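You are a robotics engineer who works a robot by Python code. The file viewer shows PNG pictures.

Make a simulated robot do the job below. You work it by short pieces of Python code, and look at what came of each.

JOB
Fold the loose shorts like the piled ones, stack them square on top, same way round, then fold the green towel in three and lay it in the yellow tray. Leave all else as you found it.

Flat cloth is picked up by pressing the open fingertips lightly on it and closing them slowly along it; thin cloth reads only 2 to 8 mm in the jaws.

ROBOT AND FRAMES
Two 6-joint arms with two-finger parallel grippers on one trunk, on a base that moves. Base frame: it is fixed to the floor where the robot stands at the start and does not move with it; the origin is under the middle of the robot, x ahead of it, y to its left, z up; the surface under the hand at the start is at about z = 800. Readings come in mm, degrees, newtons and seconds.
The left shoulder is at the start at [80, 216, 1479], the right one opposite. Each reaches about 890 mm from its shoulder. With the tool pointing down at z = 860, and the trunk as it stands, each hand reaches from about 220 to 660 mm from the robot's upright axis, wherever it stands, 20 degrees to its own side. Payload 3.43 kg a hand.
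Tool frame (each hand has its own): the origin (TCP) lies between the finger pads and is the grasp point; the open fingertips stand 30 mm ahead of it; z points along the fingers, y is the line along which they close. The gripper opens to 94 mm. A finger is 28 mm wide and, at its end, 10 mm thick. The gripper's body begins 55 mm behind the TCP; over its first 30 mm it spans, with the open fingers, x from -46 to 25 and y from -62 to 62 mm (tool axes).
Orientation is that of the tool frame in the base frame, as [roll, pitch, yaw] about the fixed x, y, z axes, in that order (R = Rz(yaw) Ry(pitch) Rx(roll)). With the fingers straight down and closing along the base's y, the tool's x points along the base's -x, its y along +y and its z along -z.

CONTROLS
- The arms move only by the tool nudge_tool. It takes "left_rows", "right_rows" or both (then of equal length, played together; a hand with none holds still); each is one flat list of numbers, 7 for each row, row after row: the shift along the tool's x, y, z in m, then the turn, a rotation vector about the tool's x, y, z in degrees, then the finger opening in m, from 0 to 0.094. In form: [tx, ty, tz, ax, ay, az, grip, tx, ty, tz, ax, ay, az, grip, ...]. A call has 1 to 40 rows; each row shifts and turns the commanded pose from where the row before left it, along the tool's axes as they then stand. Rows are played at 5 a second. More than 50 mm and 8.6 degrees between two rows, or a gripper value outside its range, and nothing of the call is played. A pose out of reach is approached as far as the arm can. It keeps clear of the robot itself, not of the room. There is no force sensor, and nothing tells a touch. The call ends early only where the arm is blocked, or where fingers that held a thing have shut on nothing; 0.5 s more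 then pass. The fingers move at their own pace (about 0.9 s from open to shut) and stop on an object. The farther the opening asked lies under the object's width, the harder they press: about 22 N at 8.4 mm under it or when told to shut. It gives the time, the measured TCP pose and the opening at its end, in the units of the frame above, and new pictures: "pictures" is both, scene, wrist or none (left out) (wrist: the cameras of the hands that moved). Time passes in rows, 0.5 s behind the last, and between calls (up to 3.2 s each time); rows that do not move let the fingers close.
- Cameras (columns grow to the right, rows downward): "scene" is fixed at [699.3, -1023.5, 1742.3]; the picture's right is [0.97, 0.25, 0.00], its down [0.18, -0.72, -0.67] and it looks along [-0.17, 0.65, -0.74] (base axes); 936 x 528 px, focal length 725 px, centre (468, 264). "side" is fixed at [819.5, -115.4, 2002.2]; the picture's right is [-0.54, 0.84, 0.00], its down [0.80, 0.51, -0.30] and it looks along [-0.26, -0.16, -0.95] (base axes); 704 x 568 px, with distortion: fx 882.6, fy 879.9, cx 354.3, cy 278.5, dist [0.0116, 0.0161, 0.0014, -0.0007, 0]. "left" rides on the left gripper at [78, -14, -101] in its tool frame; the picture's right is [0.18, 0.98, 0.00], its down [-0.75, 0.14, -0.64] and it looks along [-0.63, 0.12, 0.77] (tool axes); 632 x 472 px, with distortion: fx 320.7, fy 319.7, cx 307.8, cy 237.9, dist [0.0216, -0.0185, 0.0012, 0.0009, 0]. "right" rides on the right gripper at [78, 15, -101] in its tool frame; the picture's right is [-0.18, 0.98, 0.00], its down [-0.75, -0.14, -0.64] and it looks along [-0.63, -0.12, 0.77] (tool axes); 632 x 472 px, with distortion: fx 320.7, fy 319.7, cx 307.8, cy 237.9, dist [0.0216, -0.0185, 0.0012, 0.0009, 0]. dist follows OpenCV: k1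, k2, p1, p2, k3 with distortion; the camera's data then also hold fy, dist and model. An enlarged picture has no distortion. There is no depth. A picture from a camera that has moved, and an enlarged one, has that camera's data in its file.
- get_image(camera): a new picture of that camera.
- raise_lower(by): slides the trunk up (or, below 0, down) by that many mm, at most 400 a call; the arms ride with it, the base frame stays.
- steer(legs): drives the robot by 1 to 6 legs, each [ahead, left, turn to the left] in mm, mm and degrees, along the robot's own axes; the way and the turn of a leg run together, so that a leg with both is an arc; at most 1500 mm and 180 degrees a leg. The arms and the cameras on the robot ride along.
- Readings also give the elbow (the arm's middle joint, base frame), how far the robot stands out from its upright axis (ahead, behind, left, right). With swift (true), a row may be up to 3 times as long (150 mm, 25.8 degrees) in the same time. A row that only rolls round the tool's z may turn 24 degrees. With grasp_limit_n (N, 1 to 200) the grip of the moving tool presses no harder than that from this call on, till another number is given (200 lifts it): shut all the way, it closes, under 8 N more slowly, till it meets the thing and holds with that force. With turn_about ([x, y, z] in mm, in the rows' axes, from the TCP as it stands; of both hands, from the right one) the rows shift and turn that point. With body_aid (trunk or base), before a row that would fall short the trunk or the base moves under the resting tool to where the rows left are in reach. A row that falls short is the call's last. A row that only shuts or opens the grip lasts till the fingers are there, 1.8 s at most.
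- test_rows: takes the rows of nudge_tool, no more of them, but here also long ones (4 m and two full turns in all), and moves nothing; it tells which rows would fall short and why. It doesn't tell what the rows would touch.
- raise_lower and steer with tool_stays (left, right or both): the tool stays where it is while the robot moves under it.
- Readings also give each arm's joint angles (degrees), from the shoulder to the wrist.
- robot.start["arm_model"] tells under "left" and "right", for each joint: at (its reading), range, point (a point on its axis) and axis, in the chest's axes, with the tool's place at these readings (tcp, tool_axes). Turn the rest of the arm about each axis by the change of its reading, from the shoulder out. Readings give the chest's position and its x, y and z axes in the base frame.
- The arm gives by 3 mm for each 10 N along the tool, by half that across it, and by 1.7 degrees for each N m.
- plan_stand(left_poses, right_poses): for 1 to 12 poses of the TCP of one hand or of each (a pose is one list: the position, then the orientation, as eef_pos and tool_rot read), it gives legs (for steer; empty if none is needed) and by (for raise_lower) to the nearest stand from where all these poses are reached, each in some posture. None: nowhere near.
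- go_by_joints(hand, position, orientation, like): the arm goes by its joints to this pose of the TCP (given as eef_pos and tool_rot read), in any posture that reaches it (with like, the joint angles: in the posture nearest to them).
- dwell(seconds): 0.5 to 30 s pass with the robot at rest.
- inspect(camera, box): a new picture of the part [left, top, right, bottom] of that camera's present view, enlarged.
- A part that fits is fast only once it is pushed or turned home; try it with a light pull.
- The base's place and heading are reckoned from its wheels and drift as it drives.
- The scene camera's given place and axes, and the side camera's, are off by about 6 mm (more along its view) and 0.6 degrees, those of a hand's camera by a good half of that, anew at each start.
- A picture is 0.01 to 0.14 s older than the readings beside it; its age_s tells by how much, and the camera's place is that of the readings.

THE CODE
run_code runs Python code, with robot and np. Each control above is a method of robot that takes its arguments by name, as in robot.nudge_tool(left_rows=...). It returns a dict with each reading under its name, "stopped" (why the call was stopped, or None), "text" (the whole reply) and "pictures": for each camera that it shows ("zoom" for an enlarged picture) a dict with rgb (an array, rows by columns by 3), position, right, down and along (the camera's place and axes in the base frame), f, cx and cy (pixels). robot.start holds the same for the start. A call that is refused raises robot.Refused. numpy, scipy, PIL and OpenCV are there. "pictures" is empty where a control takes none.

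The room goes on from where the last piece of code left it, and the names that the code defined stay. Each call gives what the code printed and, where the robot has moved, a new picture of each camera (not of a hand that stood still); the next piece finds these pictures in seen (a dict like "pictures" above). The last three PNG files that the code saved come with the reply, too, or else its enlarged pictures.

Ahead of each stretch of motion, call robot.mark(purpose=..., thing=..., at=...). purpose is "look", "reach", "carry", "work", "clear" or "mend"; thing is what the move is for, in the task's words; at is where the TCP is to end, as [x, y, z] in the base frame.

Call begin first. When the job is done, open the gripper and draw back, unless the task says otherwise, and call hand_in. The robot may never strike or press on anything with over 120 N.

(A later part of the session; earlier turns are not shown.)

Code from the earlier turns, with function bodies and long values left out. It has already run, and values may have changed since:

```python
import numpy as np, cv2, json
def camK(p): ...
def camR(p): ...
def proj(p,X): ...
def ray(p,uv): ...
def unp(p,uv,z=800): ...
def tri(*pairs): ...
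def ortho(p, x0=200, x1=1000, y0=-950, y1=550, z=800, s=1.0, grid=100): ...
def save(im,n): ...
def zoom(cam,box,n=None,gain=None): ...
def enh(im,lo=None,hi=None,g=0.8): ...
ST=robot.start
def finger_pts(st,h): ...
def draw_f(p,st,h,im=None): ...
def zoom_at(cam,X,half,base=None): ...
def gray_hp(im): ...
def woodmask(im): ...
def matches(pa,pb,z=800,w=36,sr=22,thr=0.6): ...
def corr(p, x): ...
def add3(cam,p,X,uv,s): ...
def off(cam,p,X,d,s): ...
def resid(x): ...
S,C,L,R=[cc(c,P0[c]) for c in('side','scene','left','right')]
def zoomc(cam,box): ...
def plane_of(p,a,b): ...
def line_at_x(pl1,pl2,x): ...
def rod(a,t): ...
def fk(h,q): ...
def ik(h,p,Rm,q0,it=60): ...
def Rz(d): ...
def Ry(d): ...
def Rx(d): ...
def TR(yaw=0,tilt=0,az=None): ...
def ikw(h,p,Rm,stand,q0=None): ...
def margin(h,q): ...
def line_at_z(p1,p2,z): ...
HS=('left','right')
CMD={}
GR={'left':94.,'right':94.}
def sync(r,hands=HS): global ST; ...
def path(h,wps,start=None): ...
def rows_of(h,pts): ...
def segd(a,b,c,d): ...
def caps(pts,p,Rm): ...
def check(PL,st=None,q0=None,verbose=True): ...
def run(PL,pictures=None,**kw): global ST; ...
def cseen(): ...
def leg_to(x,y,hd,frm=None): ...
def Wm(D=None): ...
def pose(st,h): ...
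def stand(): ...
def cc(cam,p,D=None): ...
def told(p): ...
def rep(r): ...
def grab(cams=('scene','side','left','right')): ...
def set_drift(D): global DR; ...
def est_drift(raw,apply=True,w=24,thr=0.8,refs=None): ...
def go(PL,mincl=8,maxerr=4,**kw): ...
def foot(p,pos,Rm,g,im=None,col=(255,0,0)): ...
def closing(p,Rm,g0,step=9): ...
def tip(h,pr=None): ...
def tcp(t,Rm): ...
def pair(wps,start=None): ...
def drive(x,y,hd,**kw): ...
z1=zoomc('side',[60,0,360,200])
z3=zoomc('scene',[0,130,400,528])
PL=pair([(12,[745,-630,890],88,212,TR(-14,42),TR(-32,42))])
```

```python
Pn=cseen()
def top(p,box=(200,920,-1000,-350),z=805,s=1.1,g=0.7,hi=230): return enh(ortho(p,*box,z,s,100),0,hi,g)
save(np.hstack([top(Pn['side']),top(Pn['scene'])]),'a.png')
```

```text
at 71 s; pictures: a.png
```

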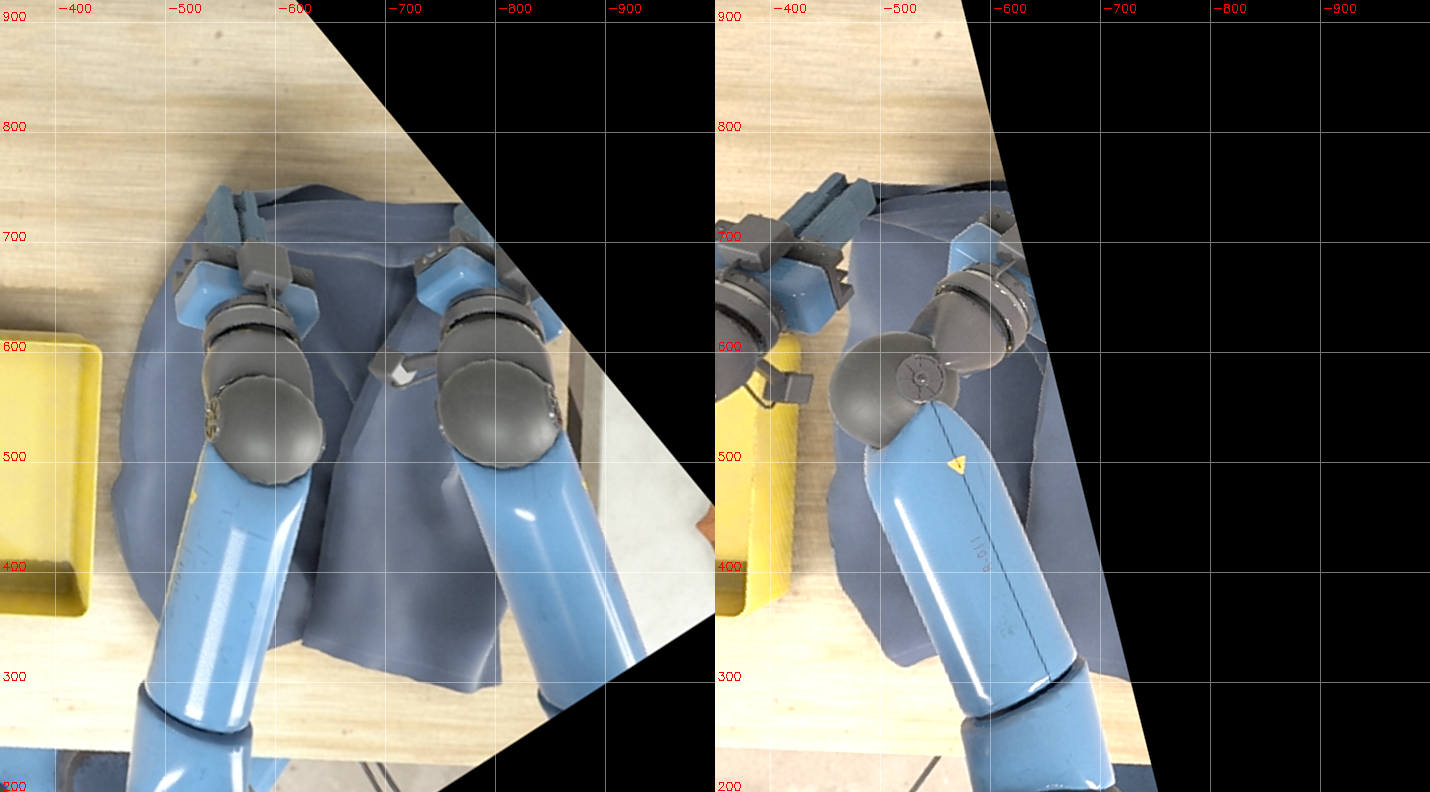

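```python
PL=pair([(7,[778,-635,818],88,212,TR(-8,25),TR(-15,25))])
for h in HS:
    p,Rm,_=PL[h][-1];PL[h]+=[(p,Rm,g) for g in(30,60,70)]
res,cl,q=check(PL)
go(PL)
robot.mark(purpose='clear',thing='loose shorts',at=told([560,-860,1030]))
PL={'left':path('left',[(5,[745,-530,925],None,80),(15,[720,-600,1060],TR(-15,12),94)]),
    'right':path('right',[(5,[745,-740,925],None,80),(15,[470,-900,1010],TR(0,8),94)])}
check(PL);
```

```text
left {'err': 0.1, 'mar': 48.7, 'low': 1002.1, 'dq': 7.5, 'step': 16.7, 'rot': 3.8, 'at': 0.0, 'ext': 50.7} [-9.0, 32.0, 0.0, 51.0, -2.0, -57.0, 4.0]
right {'err': 0.2, 'mar': 38.6, 'low': 1031.1, 'dq': 6.5, 'step': 16.6, 'rot': 5.1, 'at': 0.0, 'ext': 40.6} [-16.0, 37.0, 0.0, 41.0, -14.0, -56.0, 33.0]
arm-arm clearance 48 at row 0
left {'err': 0.1, 'mar': 48.7, 'low': 1002.1, 'dq': 7.5, 'step': 16.7, 'rot': 3.8, 'at': 0.0, 'ext': 50.7} [-9.0, 32.0, 0.0, 51.0, -2.0, -57.0, 4.0]
right {'err': 0.2, 'mar': 38.6, 'low': 1031.1, 'dq': 6.5, 'step': 16.6, 'rot': 5.1, 'at': 0.0, 'ext': 40.6} [-16.0, 37.0, 0.0, 41.0, -14.0, -56.0, 33.0]
arm-arm clearance 48 at row 0
t 75.3 stopped None stand [  72.  -619.8   -3.  1399.1]
  left [ 769.3 -527.2  845.4] [-179.8, 25.0, 172.2] gap 70.4 q [-8.5, 31.6, 0.0, 50.9, -1.6, -57.5, 4.2] err [0.1 0.1 0.2]
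  right [ 762.1 -736.6  844.7] [179.8, 25.1, 165.0] gap 70.0 q [-16.0, 37.2, 0.0, 40.7, -13.7, -56.1, 33.5] err [ 0.1  1.  -0.5]
left {'err': 0.1, 'mar': 7.5, 'low': 1033.1, 'dq': 6.4, 'step': 21.9, 'rot': 2.2, 'at': 0.0, 'ext': 53.2} [-16.0, 38.0, 0.0, 82.0, -1.0, -108.0, 4.0]
right {'err': 49.1, 'mar': 0.0, 'low': 982.3, 'dq': 9.3, 'step': 47.3, 'rot': 3.3, 'at': 14.0, 'ext': 43.4} [8.0, 1.0, 0.0, 130.0, 2.0, -115.0, -10.0]
arm-arm clearance 55 at row 0
at 75 s; pictures: scene, right, left, side
```

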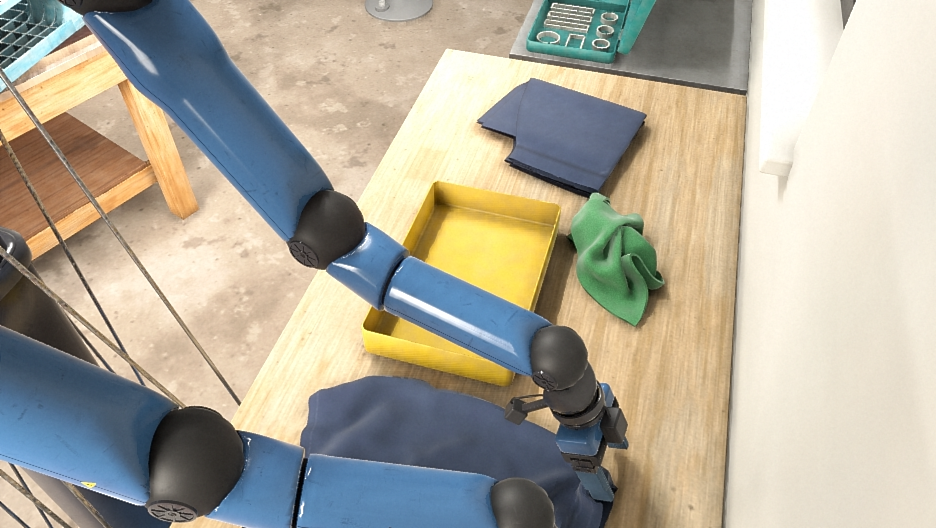

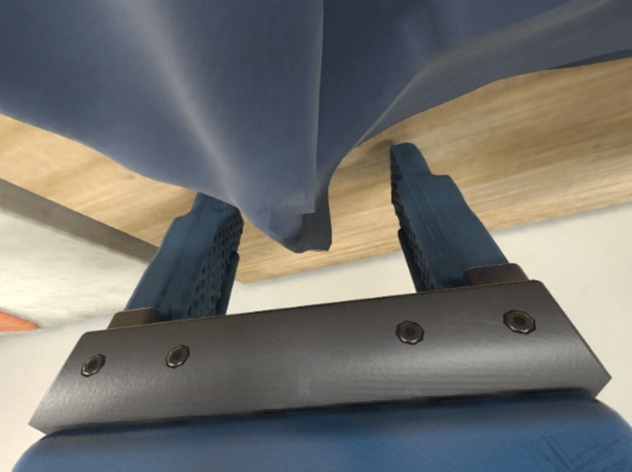

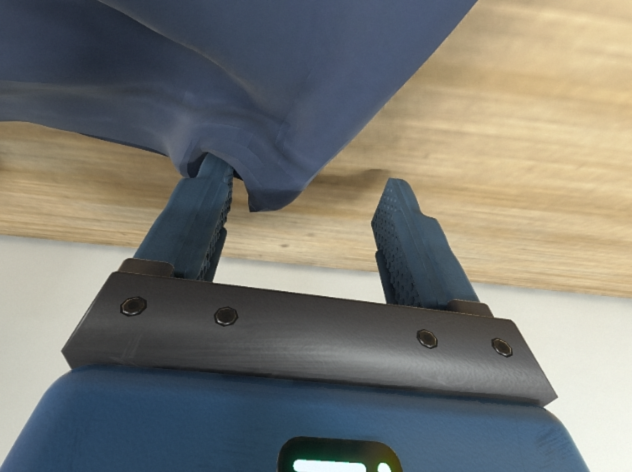

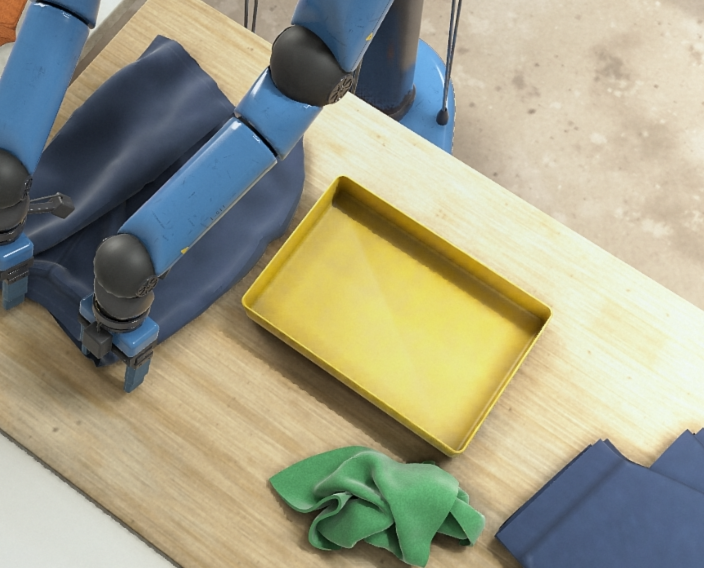

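```python
PL={'left':path('left',[(5,[748,-522,925],None,80),(12,[680,-340,1020],TR(-35,10,-10),94)]),
    'right':path('right',[(5,[745,-740,925],None,80),(12,[660,-850,960],TR(20,4),94)])}
go(PL);
```

```text
left {'err': 0.2, 'mar': 3.9, 'low': 1027.6, 'dq': 9.5, 'step': 43.7, 'rot': 6.5, 'at': 11.0, 'ext': 53.0} [12.0, 27.0, 0.0, 94.0, 3.0, -111.0, -42.0]
right {'err': 0.2, 'mar': 8.9, 'low': 1035.3, 'dq': 10.4, 'step': 29.2, 'rot': 8.7, 'at': 11.0, 'ext': 43.6} [-1.0, 27.0, 0.0, 83.0, 2.0, -106.0, -21.0]
arm-arm clearance 55 at row 0
NOT RUN
at 75 s; pictures: none, as the robot has not moved
```

```python
PL={'left':path('left',[(5,[748,-522,925],None,80),(14,[680,-340,1020],TR(-35,10,-10),94)]),
    'right':path('right',[(5,[745,-740,925],None,80),(14,[660,-850,960],TR(20,4),94)])}
go(PL);
```

```text
left {'err': 0.1, 'mar': 3.9, 'low': 1027.4, 'dq': 7.4, 'step': 33.8, 'rot': 5.1, 'at': 0.0, 'ext': 53.1} [12.0, 27.0, 0.0, 94.0, 3.0, -111.0, -42.0]
right {'err': 0.1, 'mar': 8.9, 'low': 1035.0, 'dq': 8.1, 'step': 22.6, 'rot': 6.7, 'at': 13.0, 'ext': 43.7} [-1.0, 27.0, 0.0, 83.0, 2.0, -106.0, -21.0]
arm-arm clearance 55 at row 0
t 78.6 stopped None stand [  71.8 -619.8   -3.  1399.1]
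  left [ 679.8 -340.4 1020.2] [175.8, 9.3, 144.6] gap 93.8 q [11.9, 26.6, 0.0, 94.1, 3.7, -111.1, -42.3] err [-0.2 -0.4  0.2]
  right [ 660.5 -848.7  960. ] [-179.8, 4.0, -160.2] gap 93.8 q [-1.5, 26.6, 0.0, 83.2, 1.4, -106.1, -20.9] err [0.5 1.3 0. ]
at 79 s; pictures: scene, right, left, side
```

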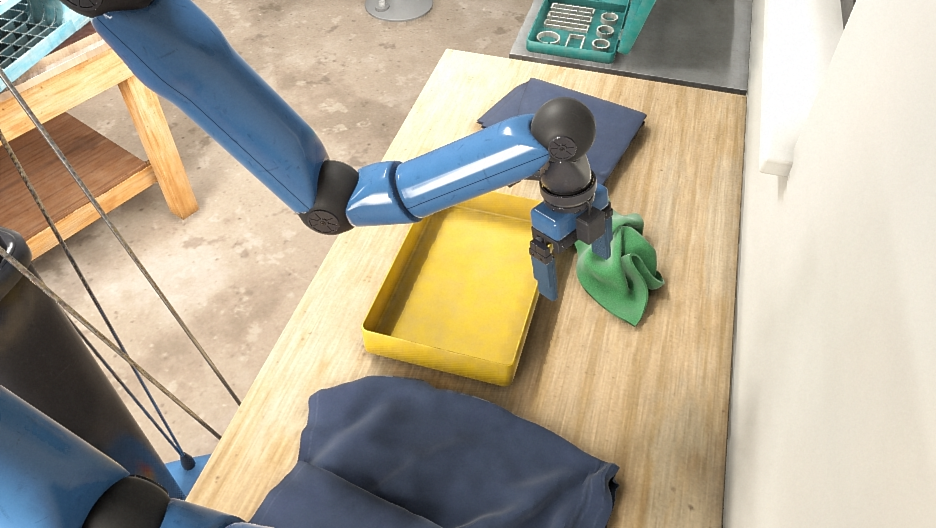

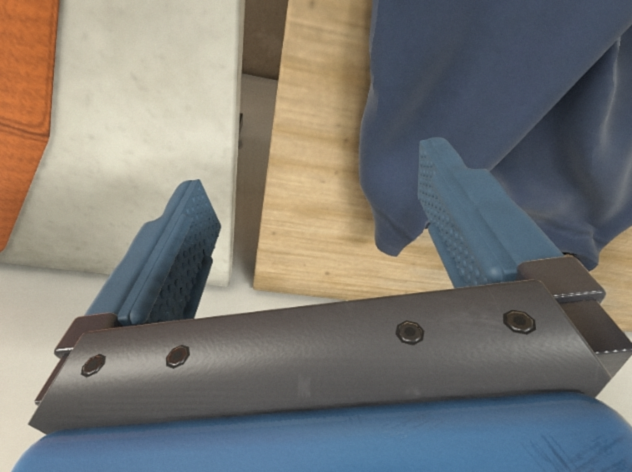

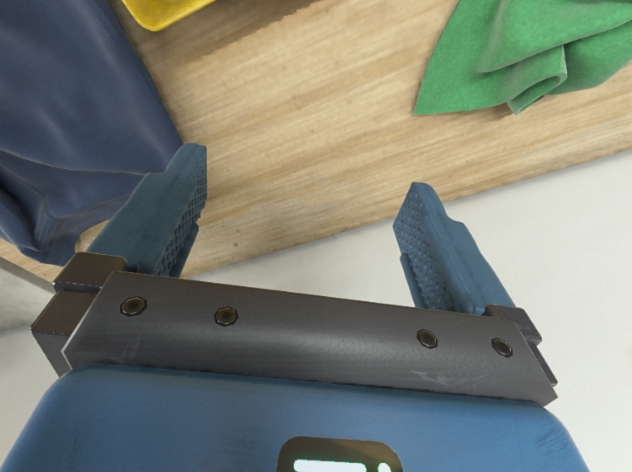

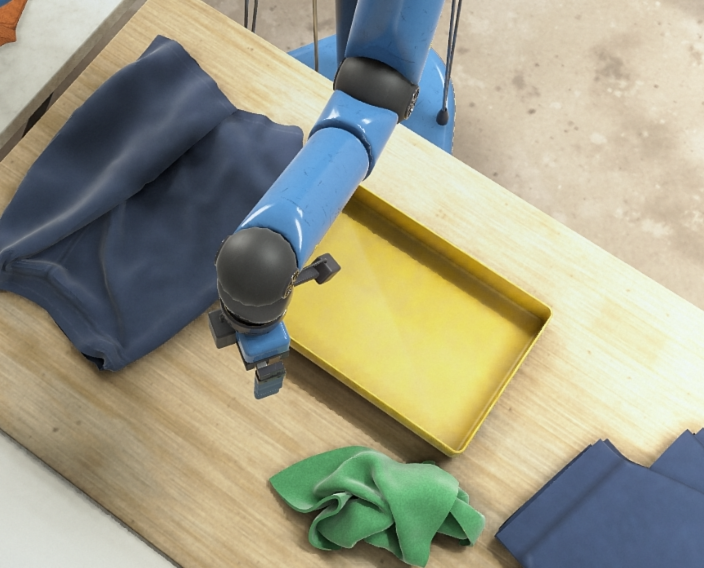

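```python
est_drift(dict(seen));P3=cseen()
z1=zoomc('side',[0,20,320,380]);z2=zoomc('right',[330,100,480,280]);z3=zoomc('scene',[240,360,640,528])
save(np.hstack([top(z1,(250,850,-900,-400),s=1.4,hi=180),top(P3['right'],(250,850,-900,-400),s=1.4,hi=200)]),'a.png')
save(enh(z2['rgb'],10,180,0.8),'b.png');save(enh(z3['rgb'],10,200,0.8),'c.png')
```

```text
matches 149 centre [ 812. -379.] shift [-1.73 -3.55 -0.39] median resid 0.17 {'left': array([-1.9, -3.6])}
DR [ 2.72 -5.77 -0.38]
at 79 s; pictures: a.png, b.png, c.png
```

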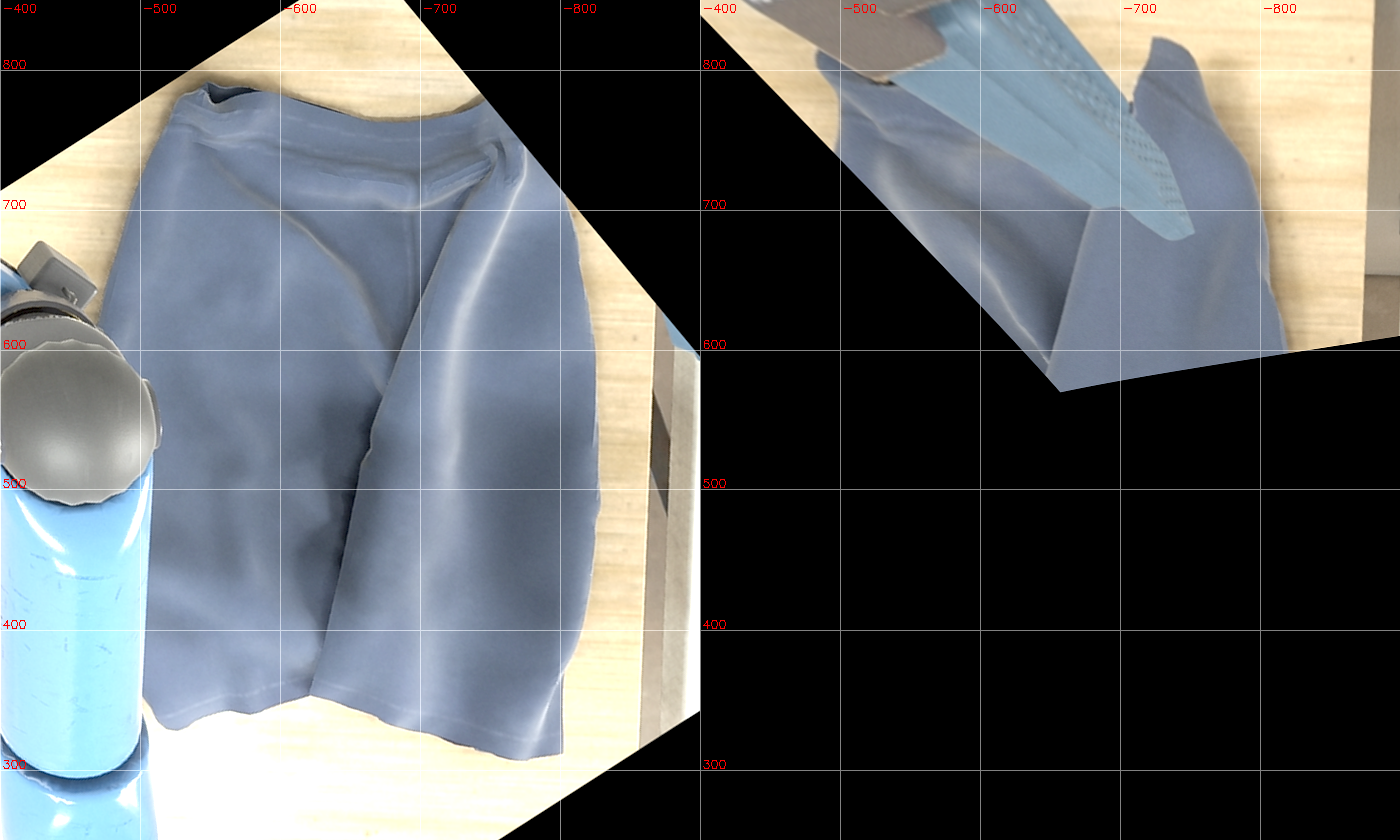

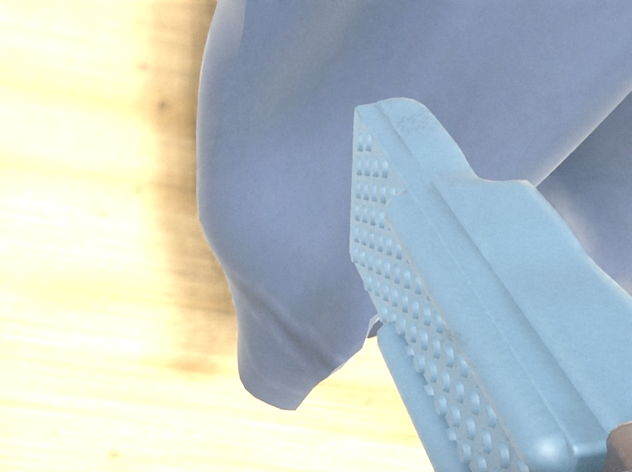

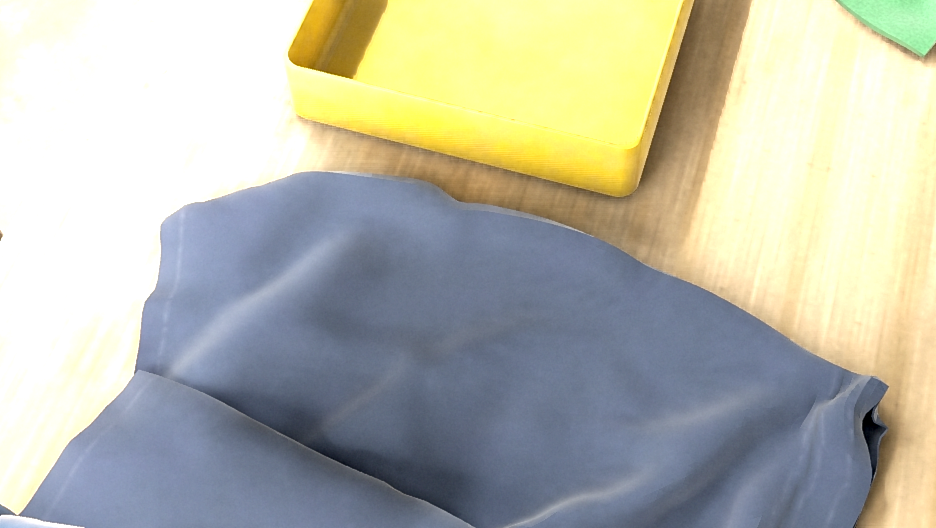

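```python
z4=zoomc('left',[0,150,150,290]);z5=zoomc('side',[120,20,220,110]);z6=zoomc('side',[0,200,130,330])
save(enh(z4['rgb'],10,150,0.8),'a.png');save(enh(z5['rgb'],20,150,0.8),'b.png');save(enh(z6['rgb'],10,150,0.8),'c.png')
```

```text
at 79 s; pictures: a.png, b.png, c.png
```

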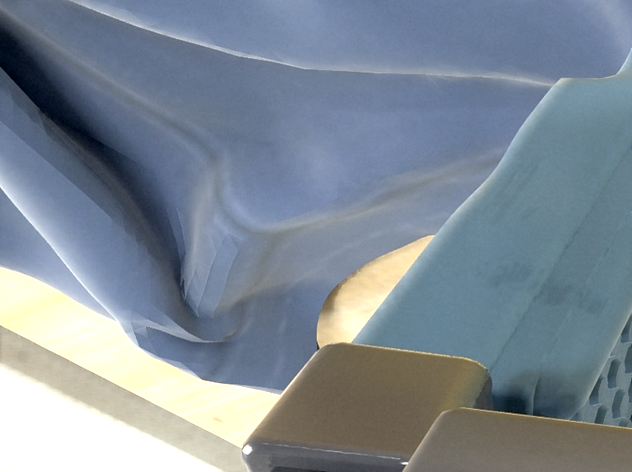

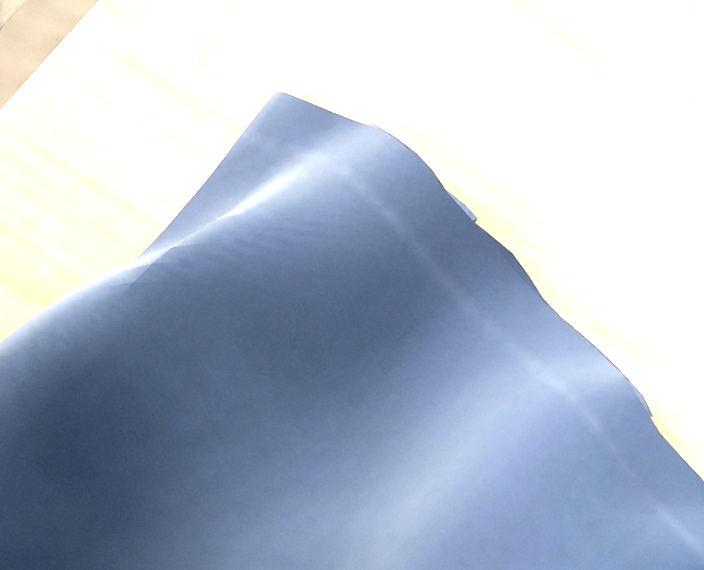

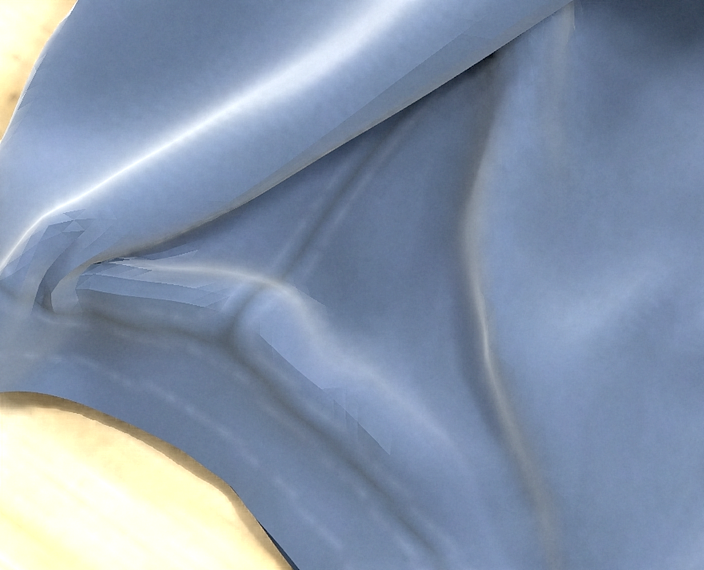

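```python
def carry_frame(p,Rm,new,old=None):
    "the pose to take now so that after driving to the stand new it is at p,Rm"
    old=old or stand();A=Rz(old[2]-new[2]);return A@(np.array(p,float)-[new[0],new[1],0])+[old[0],old[1],0],A@Rm
NS=(70,-800,-25,1399)
p,Rm=carry_frame([345,-880,950],TR(0,14,20),NS);print(p)
PL={'right':path('right',[(13,p,Rm,70)])}
robot.mark(purpose='reach',thing='loose shorts, right side corners',at=told([325,-790,830]))
if go(PL): drive(*NS[:3])
```

```text
[ 353.57474247 -591.3980107   950.        ]
left {'err': 0.0, 'mar': 3.9, 'low': 1037.1, 'dq': 0.0, 'step': 0.0, 'rot': 0.0, 'at': 0.0, 'ext': 93.9} [12.0, 27.0, 0.0, 94.0, 3.0, -111.0, -42.0]
right {'err': 0.1, 'mar': 4.7, 'low': 980.1, 'dq': 7.0, 'step': 45.9, 'rot': 1.2, 'at': 12.0, 'ext': 84.7} [-53.0, -9.0, 0.0, 126.0, -2.0, -104.0, 27.0]
arm-arm clearance 100 at row 12
t 81.6 stopped None stand [  68.5 -618.2   -3.4 1399.1]
  left [ 678.7 -342.9 1019.8] [175.8, 9.3, 144.6] gap 93.8 q [11.9, 26.6, 0.0, 94.0, 3.7, -111.0, -42.3] err [ 0.2 -0.2 -0.2]
  right [ 354.2 -590.   949.6] [175.1, 13.1, -158.8] gap 70.0 q [-53.3, -8.5, 0.0, 125.9, -2.1, -103.6, 27.8] err [ 0.7  1.4 -0.4]
t 83.7 stopped None stand [  70.7 -800.2  -24.9 1399.1]
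  left [ 739.5 -767.8 1020. ] [175.8, 9.2, 123.1] gap 93.8 q [11.9, 26.6, 0.0, 94.0, 3.7, -111.0, -42.3] err [0. 0. 0.]
  right [ 346.8 -878.6  949.5] [174.9, 13.0, 179.6] gap 70.0 q [-53.1, -8.6, 0.0, 126.0, -1.9, -103.6, 27.7] err [0. 0. 0.]
at 84 s; pictures: scene, right, left, side
```

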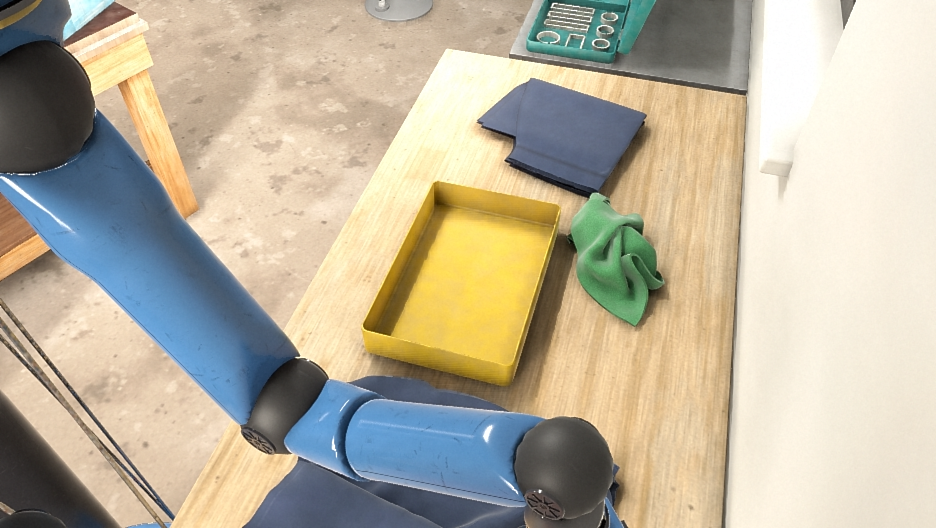

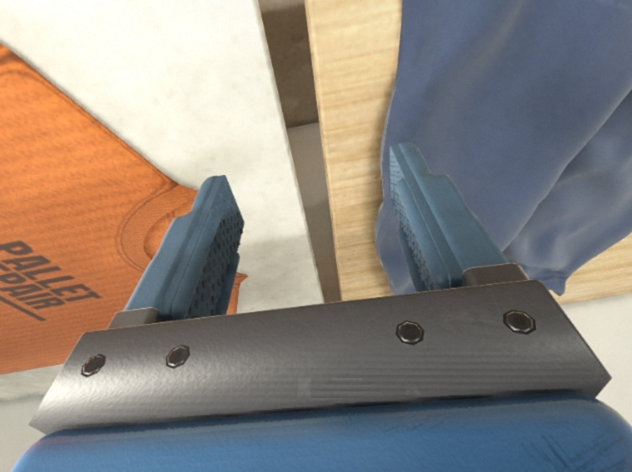

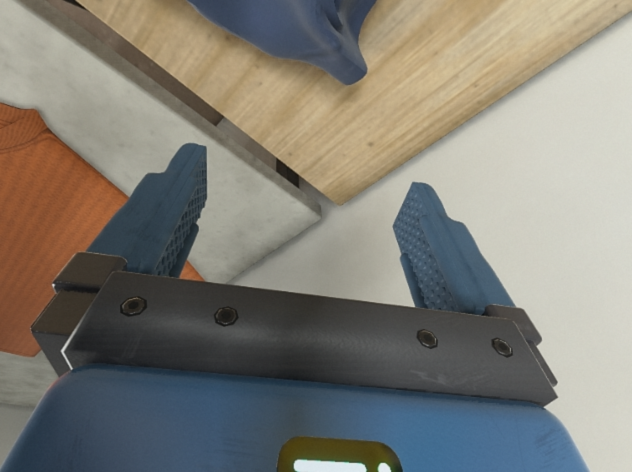

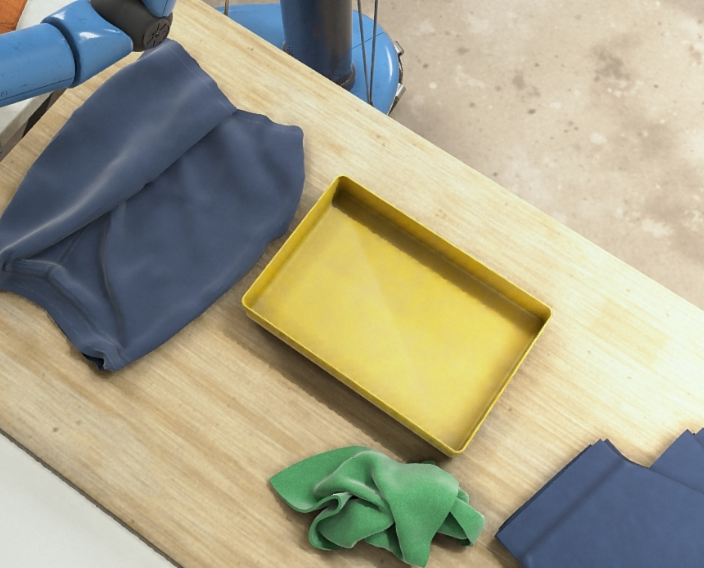

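```python
est_drift(dict(seen),w=16,refs=(S,C,P3['left'],P3['right']));P4=cseen()
z7=zoomc('left',[250,0,410,110]);save(enh(z7['rgb'],10,190,0.8),'a.png')
z8=zoomc('right',[360,0,632,310]);save(enh(z8['rgb'],10,220,0.9),'b.png')
save(np.hstack([top(p,(680,880,-860,-660),z=820,s=2.5,hi=200) for p in (z7,z2,z4)]),'c.png')
```

```text
matches 14 centre [ 854. -776.] shift [-0.37 -3.34 -0.03] median resid 0.26 {'left': array([-0.3, -3.3])}
DR [ 2.74 -8.69 -0.41]
at 84 s; pictures: a.png, b.png, c.png
```

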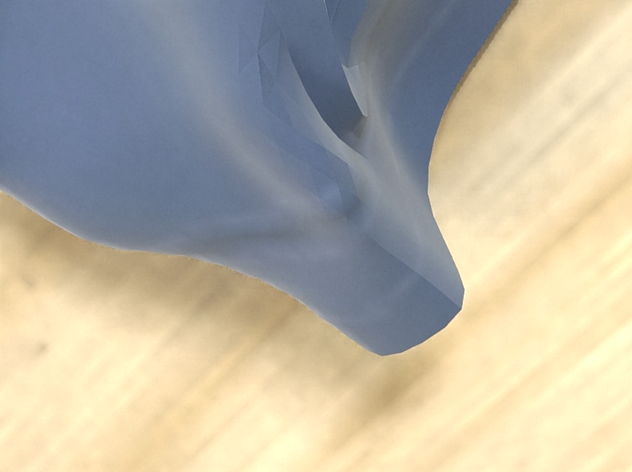

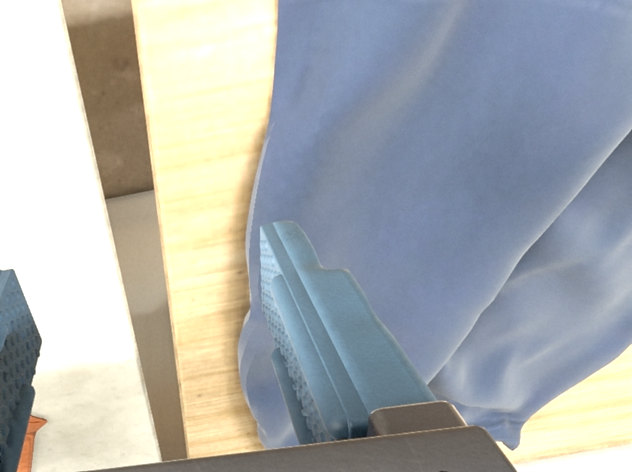

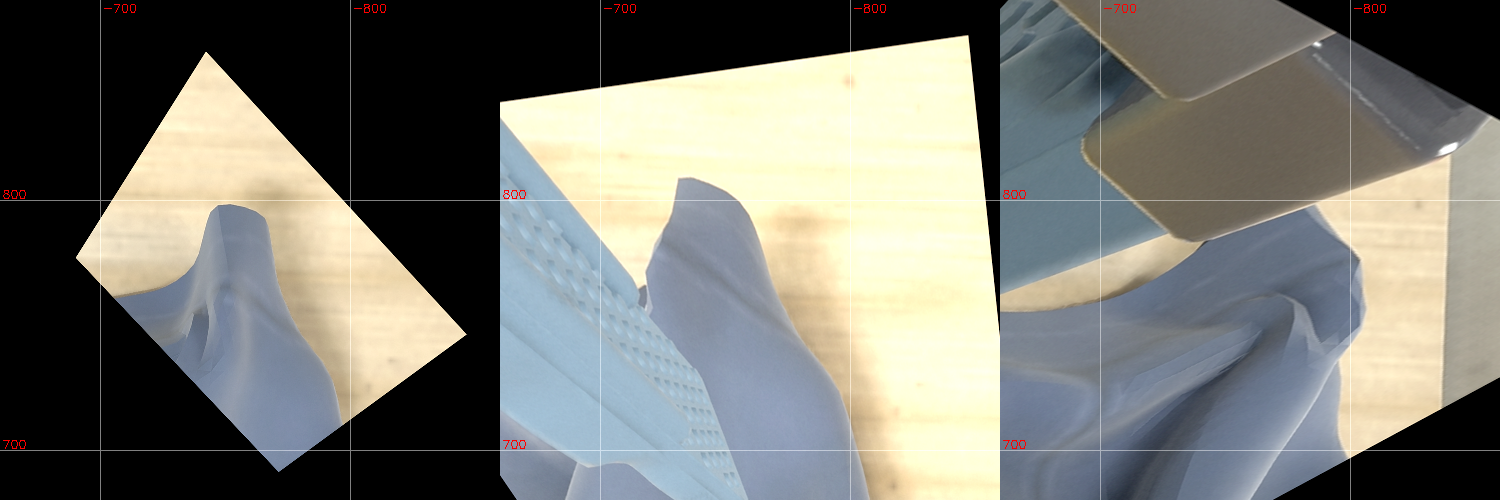

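```python
print('ridge top',tri((z7,[462,308]),(z2,[297,409])),'outer',tri((z7,[382,354]),(z2,[243,385])))
print('band line on ridge',tri((z7,[345,212]),(z2,[322,370])))
print('hem corner',unp(z5,[[279,93],[375,126],[140,258]],803).round(0))
pR=[330,-790,829.5];pL=[778,-752,845]
PL={'left':path('left',[(9,[778,-752,900],TR(0),60),(14,pL,None,None)]),'right':path('right',[(9,[330,-792,875],TR(0),52),(14,pR,None,None)])}
check(PL);
```

```text
ridge top (array([ 787.9, -743.1,  841. ]), [0.9, 0.9]) outer (array([ 787.2, -762.6,  831.6]), [0.6, 0.6])
band line on ridge (array([ 755.2, -747. ,  851.5]), [1.1, 1.1])
hem corner [[ 311. -802.  803.]
 [ 306. -776.  803.]
 [ 368. -803.  803.]]
left {'err': 0.1, 'mar': 4.3, 'low': 1037.4, 'dq': 9.0, 'step': 19.0, 'rot': 9.6, 'at': 13.0, 'ext': 45.4} [13.0, 37.0, 0.0, 45.0, -0.0, -82.0, 12.0]
right {'err': 0.3, 'mar': 8.4, 'low': 980.0, 'dq': 3.8, 'step': 18.1, 'rot': 2.3, 'at': 1.0, 'ext': 94.0} [-66.0, 2.0, 0.0, 94.0, 0.0, -96.0, 41.0]
arm-arm clearance 62 at row 7
at 84 s; pictures: none, as the robot has not moved
```

```python
pR=[330,-790,829.8];RR=TR(0)
PL={'left':path('left',[(14,[770,-800,925],TR(0),64)]),'right':path('right',[(8,[330,-792,872],RR,52),(13,pR,None,None)])+closing(pR,RR,52)}
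go(PL);
```

```text
left {'err': 0.2, 'mar': 4.2, 'low': 1037.2, 'dq': 6.3, 'step': 11.1, 'rot': 6.1, 'at': 11.0, 'ext': 62.2} [8.0, 35.0, 0.0, 62.0, -0.0, -98.0, 16.0]
right {'err': 0.2, 'mar': 9.0, 'low': 980.1, 'dq': 4.3, 'step': 20.9, 'rot': 2.6, 'at': 9.0, 'ext': 94.1} [-66.0, 2.0, 0.0, 94.0, 0.0, -96.0, 41.0]
arm-arm clearance 39 at row 6
t 86.0 stopped None stand [  70.8 -801.   -24.9 1399.1]
  left [ 748.2 -778.   992.2] [177.9, 7.2, 139.9] gap 83.0 q [10.3, 27.9, 0.0, 86.9, 1.3, -107.4, -25.3] err [-21.8  22.   67.2]
  right [ 338.2 -839.1  920.8] [177.6, 6.9, -179.9] gap 58.1 q [-59.9, -4.0, 0.0, 116.8, -2.1, -105.7, 34.5] err [  8.2 -49.1  91. ]
at 86 s; pictures: scene, right, left, side
```

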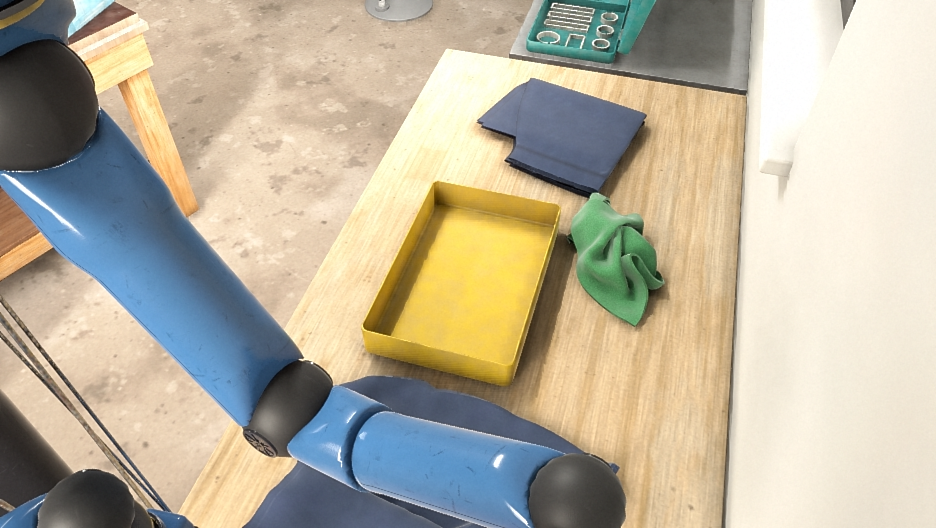

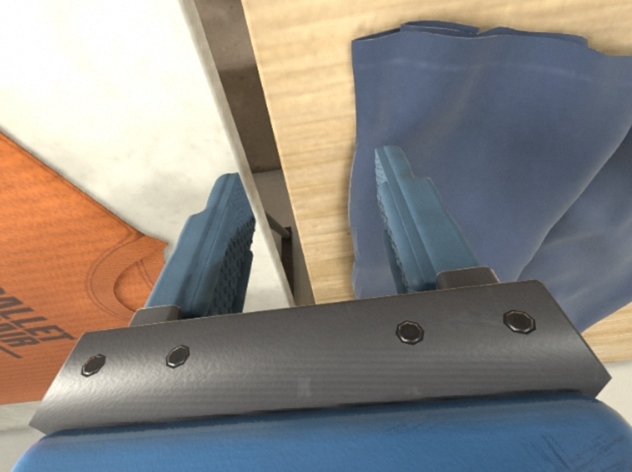

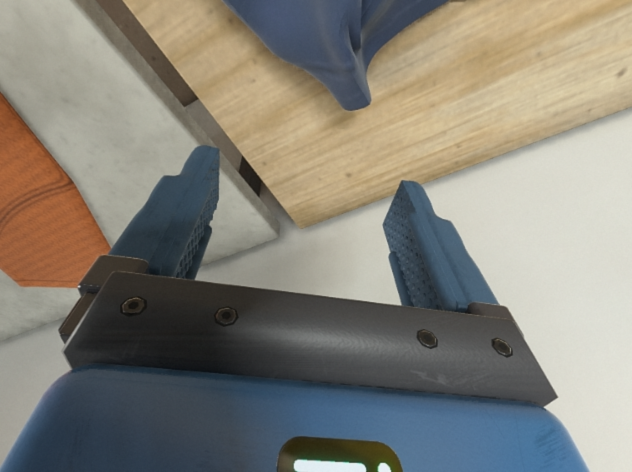

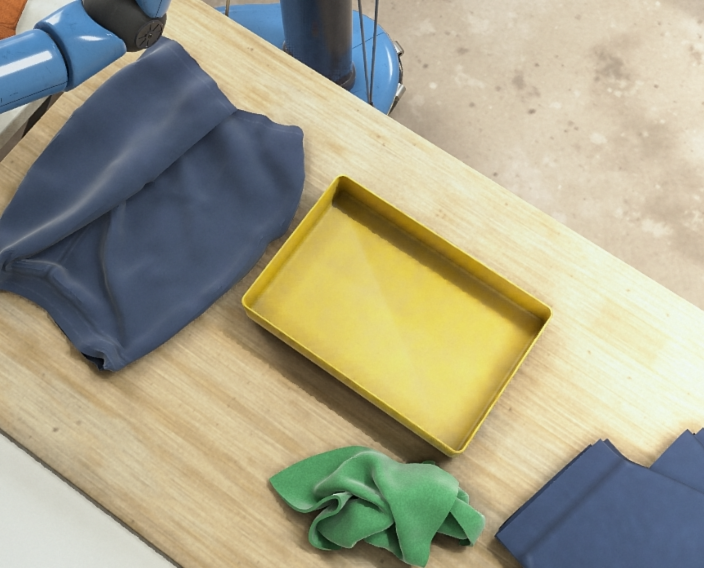

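```python
print(ST['text'][:900])
sync(ST)
for h in HS: GR[h]=ST[h+'_finger_gap']
z9=zoomc('right',[335,0,485,100]);z10=zoomc('right',[470,0,632,110]);save(np.hstack([enh(z9['rgb'],10,190,0.8),enh(z10['rgb'],10,190,0.8)]),'a.png')
save(top(cseen()['right'],(270,470,-860,-600),s=4,hi=200),'b.png')
```

```text
time_s: 86.0
left_eef_pos: [750.9, -764.0, 992.2]
left_tool_rot: [177.9, 7.2, 139.9]
left_finger_gap: 83.0
left_joint angles: [10.3, 27.9, 0.0, 86.9, 1.3, -107.4, -25.3]
left_elbow: [432.0, -679.0, 1096.0]
right_eef_pos: [341.4, -828.0, 920.8]
right_tool_rot: [177.6, 6.9, -179.9]
right_finger_gap: 58.1
right_joint angles: [-59.9, -4.0, 0.0, 116.8, -2.1, -105.7, 34.5]
right_elbow: [66.0, -1015.0, 1035.0]
right hand out of reach, approached as far as the arm can: row 5 (row 5: the arm would meet the robot's body; short by 21.0 mm and 3.0 degrees)
left joints allow a turn about the tool's z of: [140.0, -190.0]
right joints allow a turn about the tool's z of: [130.0, -200.0]
trunk travel left (down, up): [-731.0, 109.0]
robot x, y, heading: [73.8, -791.1, -24.5]
stands out: [640.0, 390.0, 360.0, 360.0]
chest position: [73.7, -791.8, 1399.1]
chest axes: [[0.9097, -0.4152, -0.0002], [0.4152, 0
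at 86 s; pictures: a.png, b.png
```

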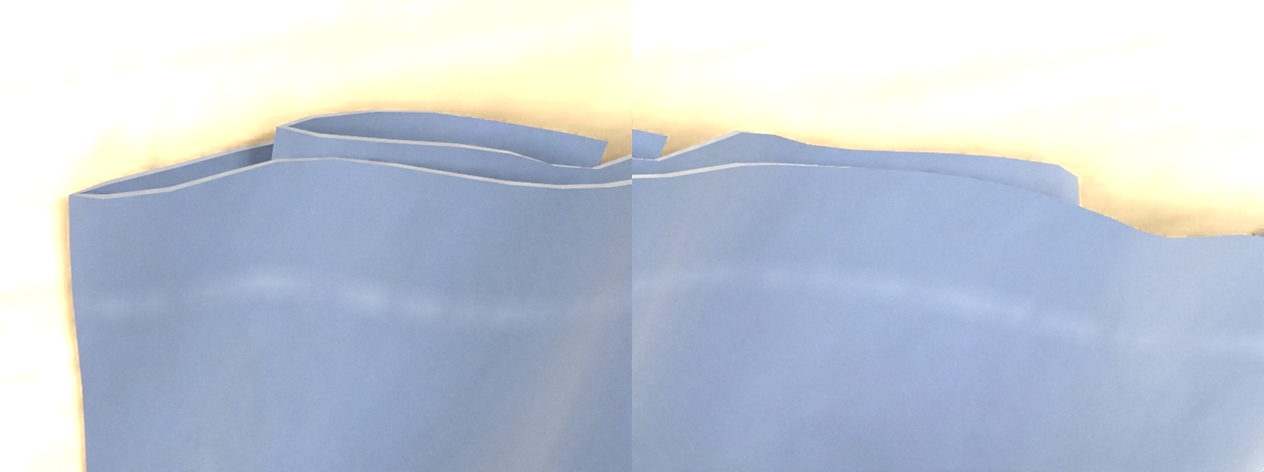

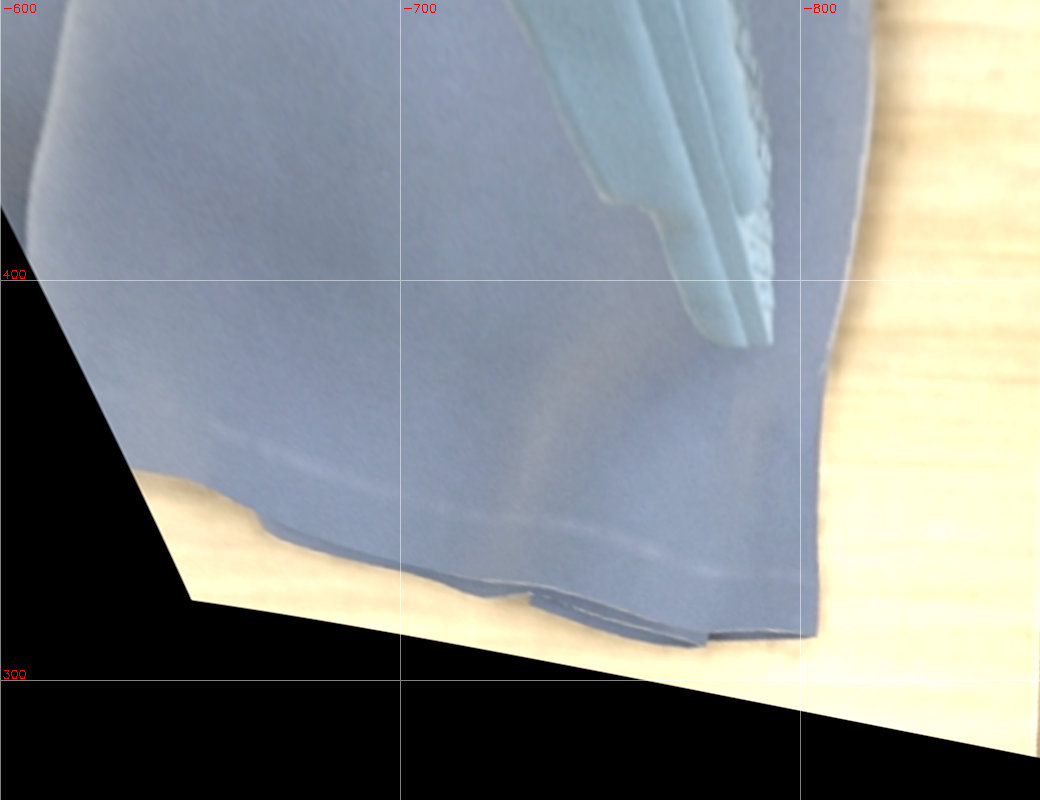

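```python
def test(PL,NS=None):
    if NS is not None:
        dz=stand()[3]-NS[3]
        PL={h:[(lambda a:(a[0]+[0,0,dz],a[1],g))(carry_frame(p,Rm,NS)) for p,Rm,g in v] for h,v in PL.items()}
    n=max(len(v) for v in PL.values());PL={h:v+[v[-1]]*(n-len(v)) for h,v in PL.items()}
    if n>40: idx=np.unique(np.linspace(0,n-1,40).round().astype(int));PL={h:[v[i] for i in idx] for h,v in PL.items()}
    return robot.test_rows(**{h+'_rows':rows_of(h,v) for h,v in PL.items()})
r=test({'right':[([330,-790,830],TR(0),50)]});print(r)
r=test({'right':[([400,-860,830],TR(0),50)]});print(r)
```

```text
{'stopped': None, 'text': "right hand would fall short: row 1 (row 1: the arm would meet the robot's body; short by 102.0 mm and 7.0 degrees; no clear posture reaches the last pose from here; it does with the base 0.0 mm ahead and 100.0 to the left; it does with the tool turned by [15.0, 0.0, 0.0] degrees about the base axes; with body_aid the robot looks for a place from which the rows are in reach)", 'right hand would fall short': "row 1 (row 1: the arm would meet the robot's body; short by 102.0 mm and 7.0 degrees; no clear posture reaches the last pose from here; it does with the base 0.0 mm ahead and 100.0 to the left; it does with the tool turned by [15.0, 0.0, 0.0] degrees about the base axes; with body_aid the robot looks for a place from which the rows are in reach)", 'pictures': {}}
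{'stopped': None, 'text': 'every row is in reach', 'every row is in reach': '', 'pictures': {}}
at 86 s; pictures: scene, side
```

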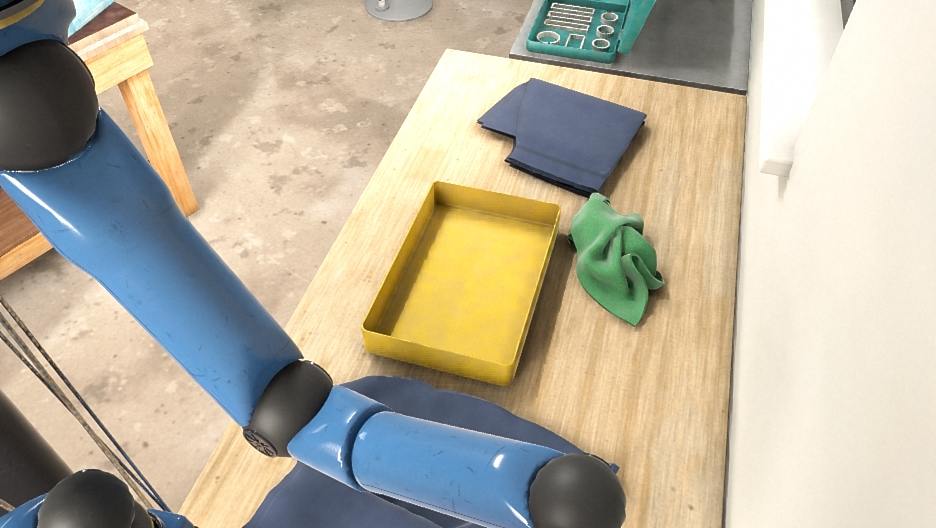

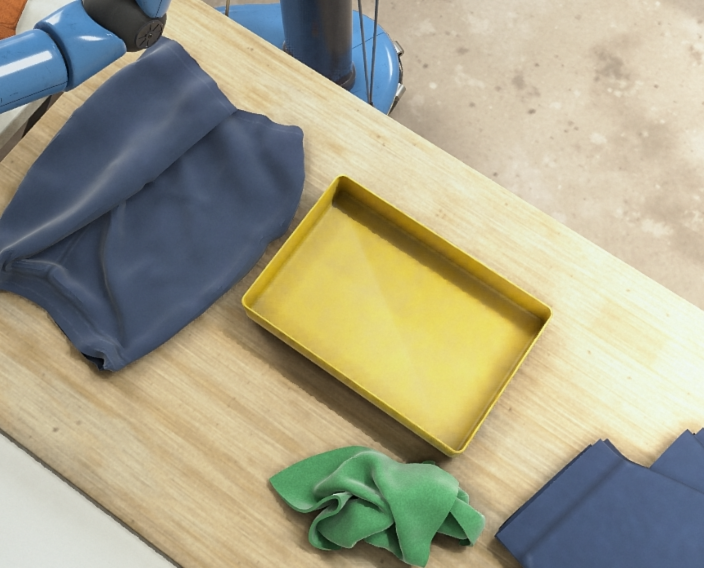

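```python
def rel2w(x,y,z,st=None):
    s=st or stand();return Rz(s[2])@np.array([x,y,0.])+[s[0],s[1],z]
hd=stand()[2]
for y in(250,150,100,50,0,-100):
    s=''
    for x in(200,240,280,320,360,400):
        r=test({'right':[(rel2w(350,-100,870),TR(0),50),(rel2w(x,y,830),TR(0),50)]})
        t=r['text'];s+=f" {x}:{'ok' if t.startswith('every') else ('body' if 'body' in t[:130] else t[40:100])}"
    print(y,s)
def go(PL,mincl=8,maxerr=4,dry=False,**kw):
    res,cl,q=check(PL)
    ok=cl[0]>mincl and all(r['err']<maxerr and r['step']<49.5 and r['rot']<8.55 for r in res.values())
    t=test(PL)['text']
    if not t.startswith('every'): print('TEST:',t[:500]);ok=False
    if not ok or dry: print('NOT RUN' if not ok else 'dry ok');return None
    r=run(PL,**kw)
    if 'out of reach' in r['text'] or r['stopped']:
        print('SHORT:',[l for l in r['text'].split('\n') if 'reach' in l or 'block' in l]);sync(r);return None
    return r
```

```text
250  200:body 240:body 280:body 320:body 360:2: the arm would meet the other arm; short by 48.0 mm and 0. 400:2: the arm would meet the other arm; short by 29.0 mm and 0.
150  200:body 240:body 280:body 320:ok 360:ok 400:ok
100  200:body 240:body 280:body 320:ok 360:ok 400:ok
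50  200:body 240:ok 280:ok 320:ok 360:ok 400:ok
0  200:ok 240:ok 280:ok 320:ok 360:ok 400:ok
-100  200:ok 240:ok 280:ok 320:ok 360:ok 400:ok
at 86 s; pictures: scene, side
```

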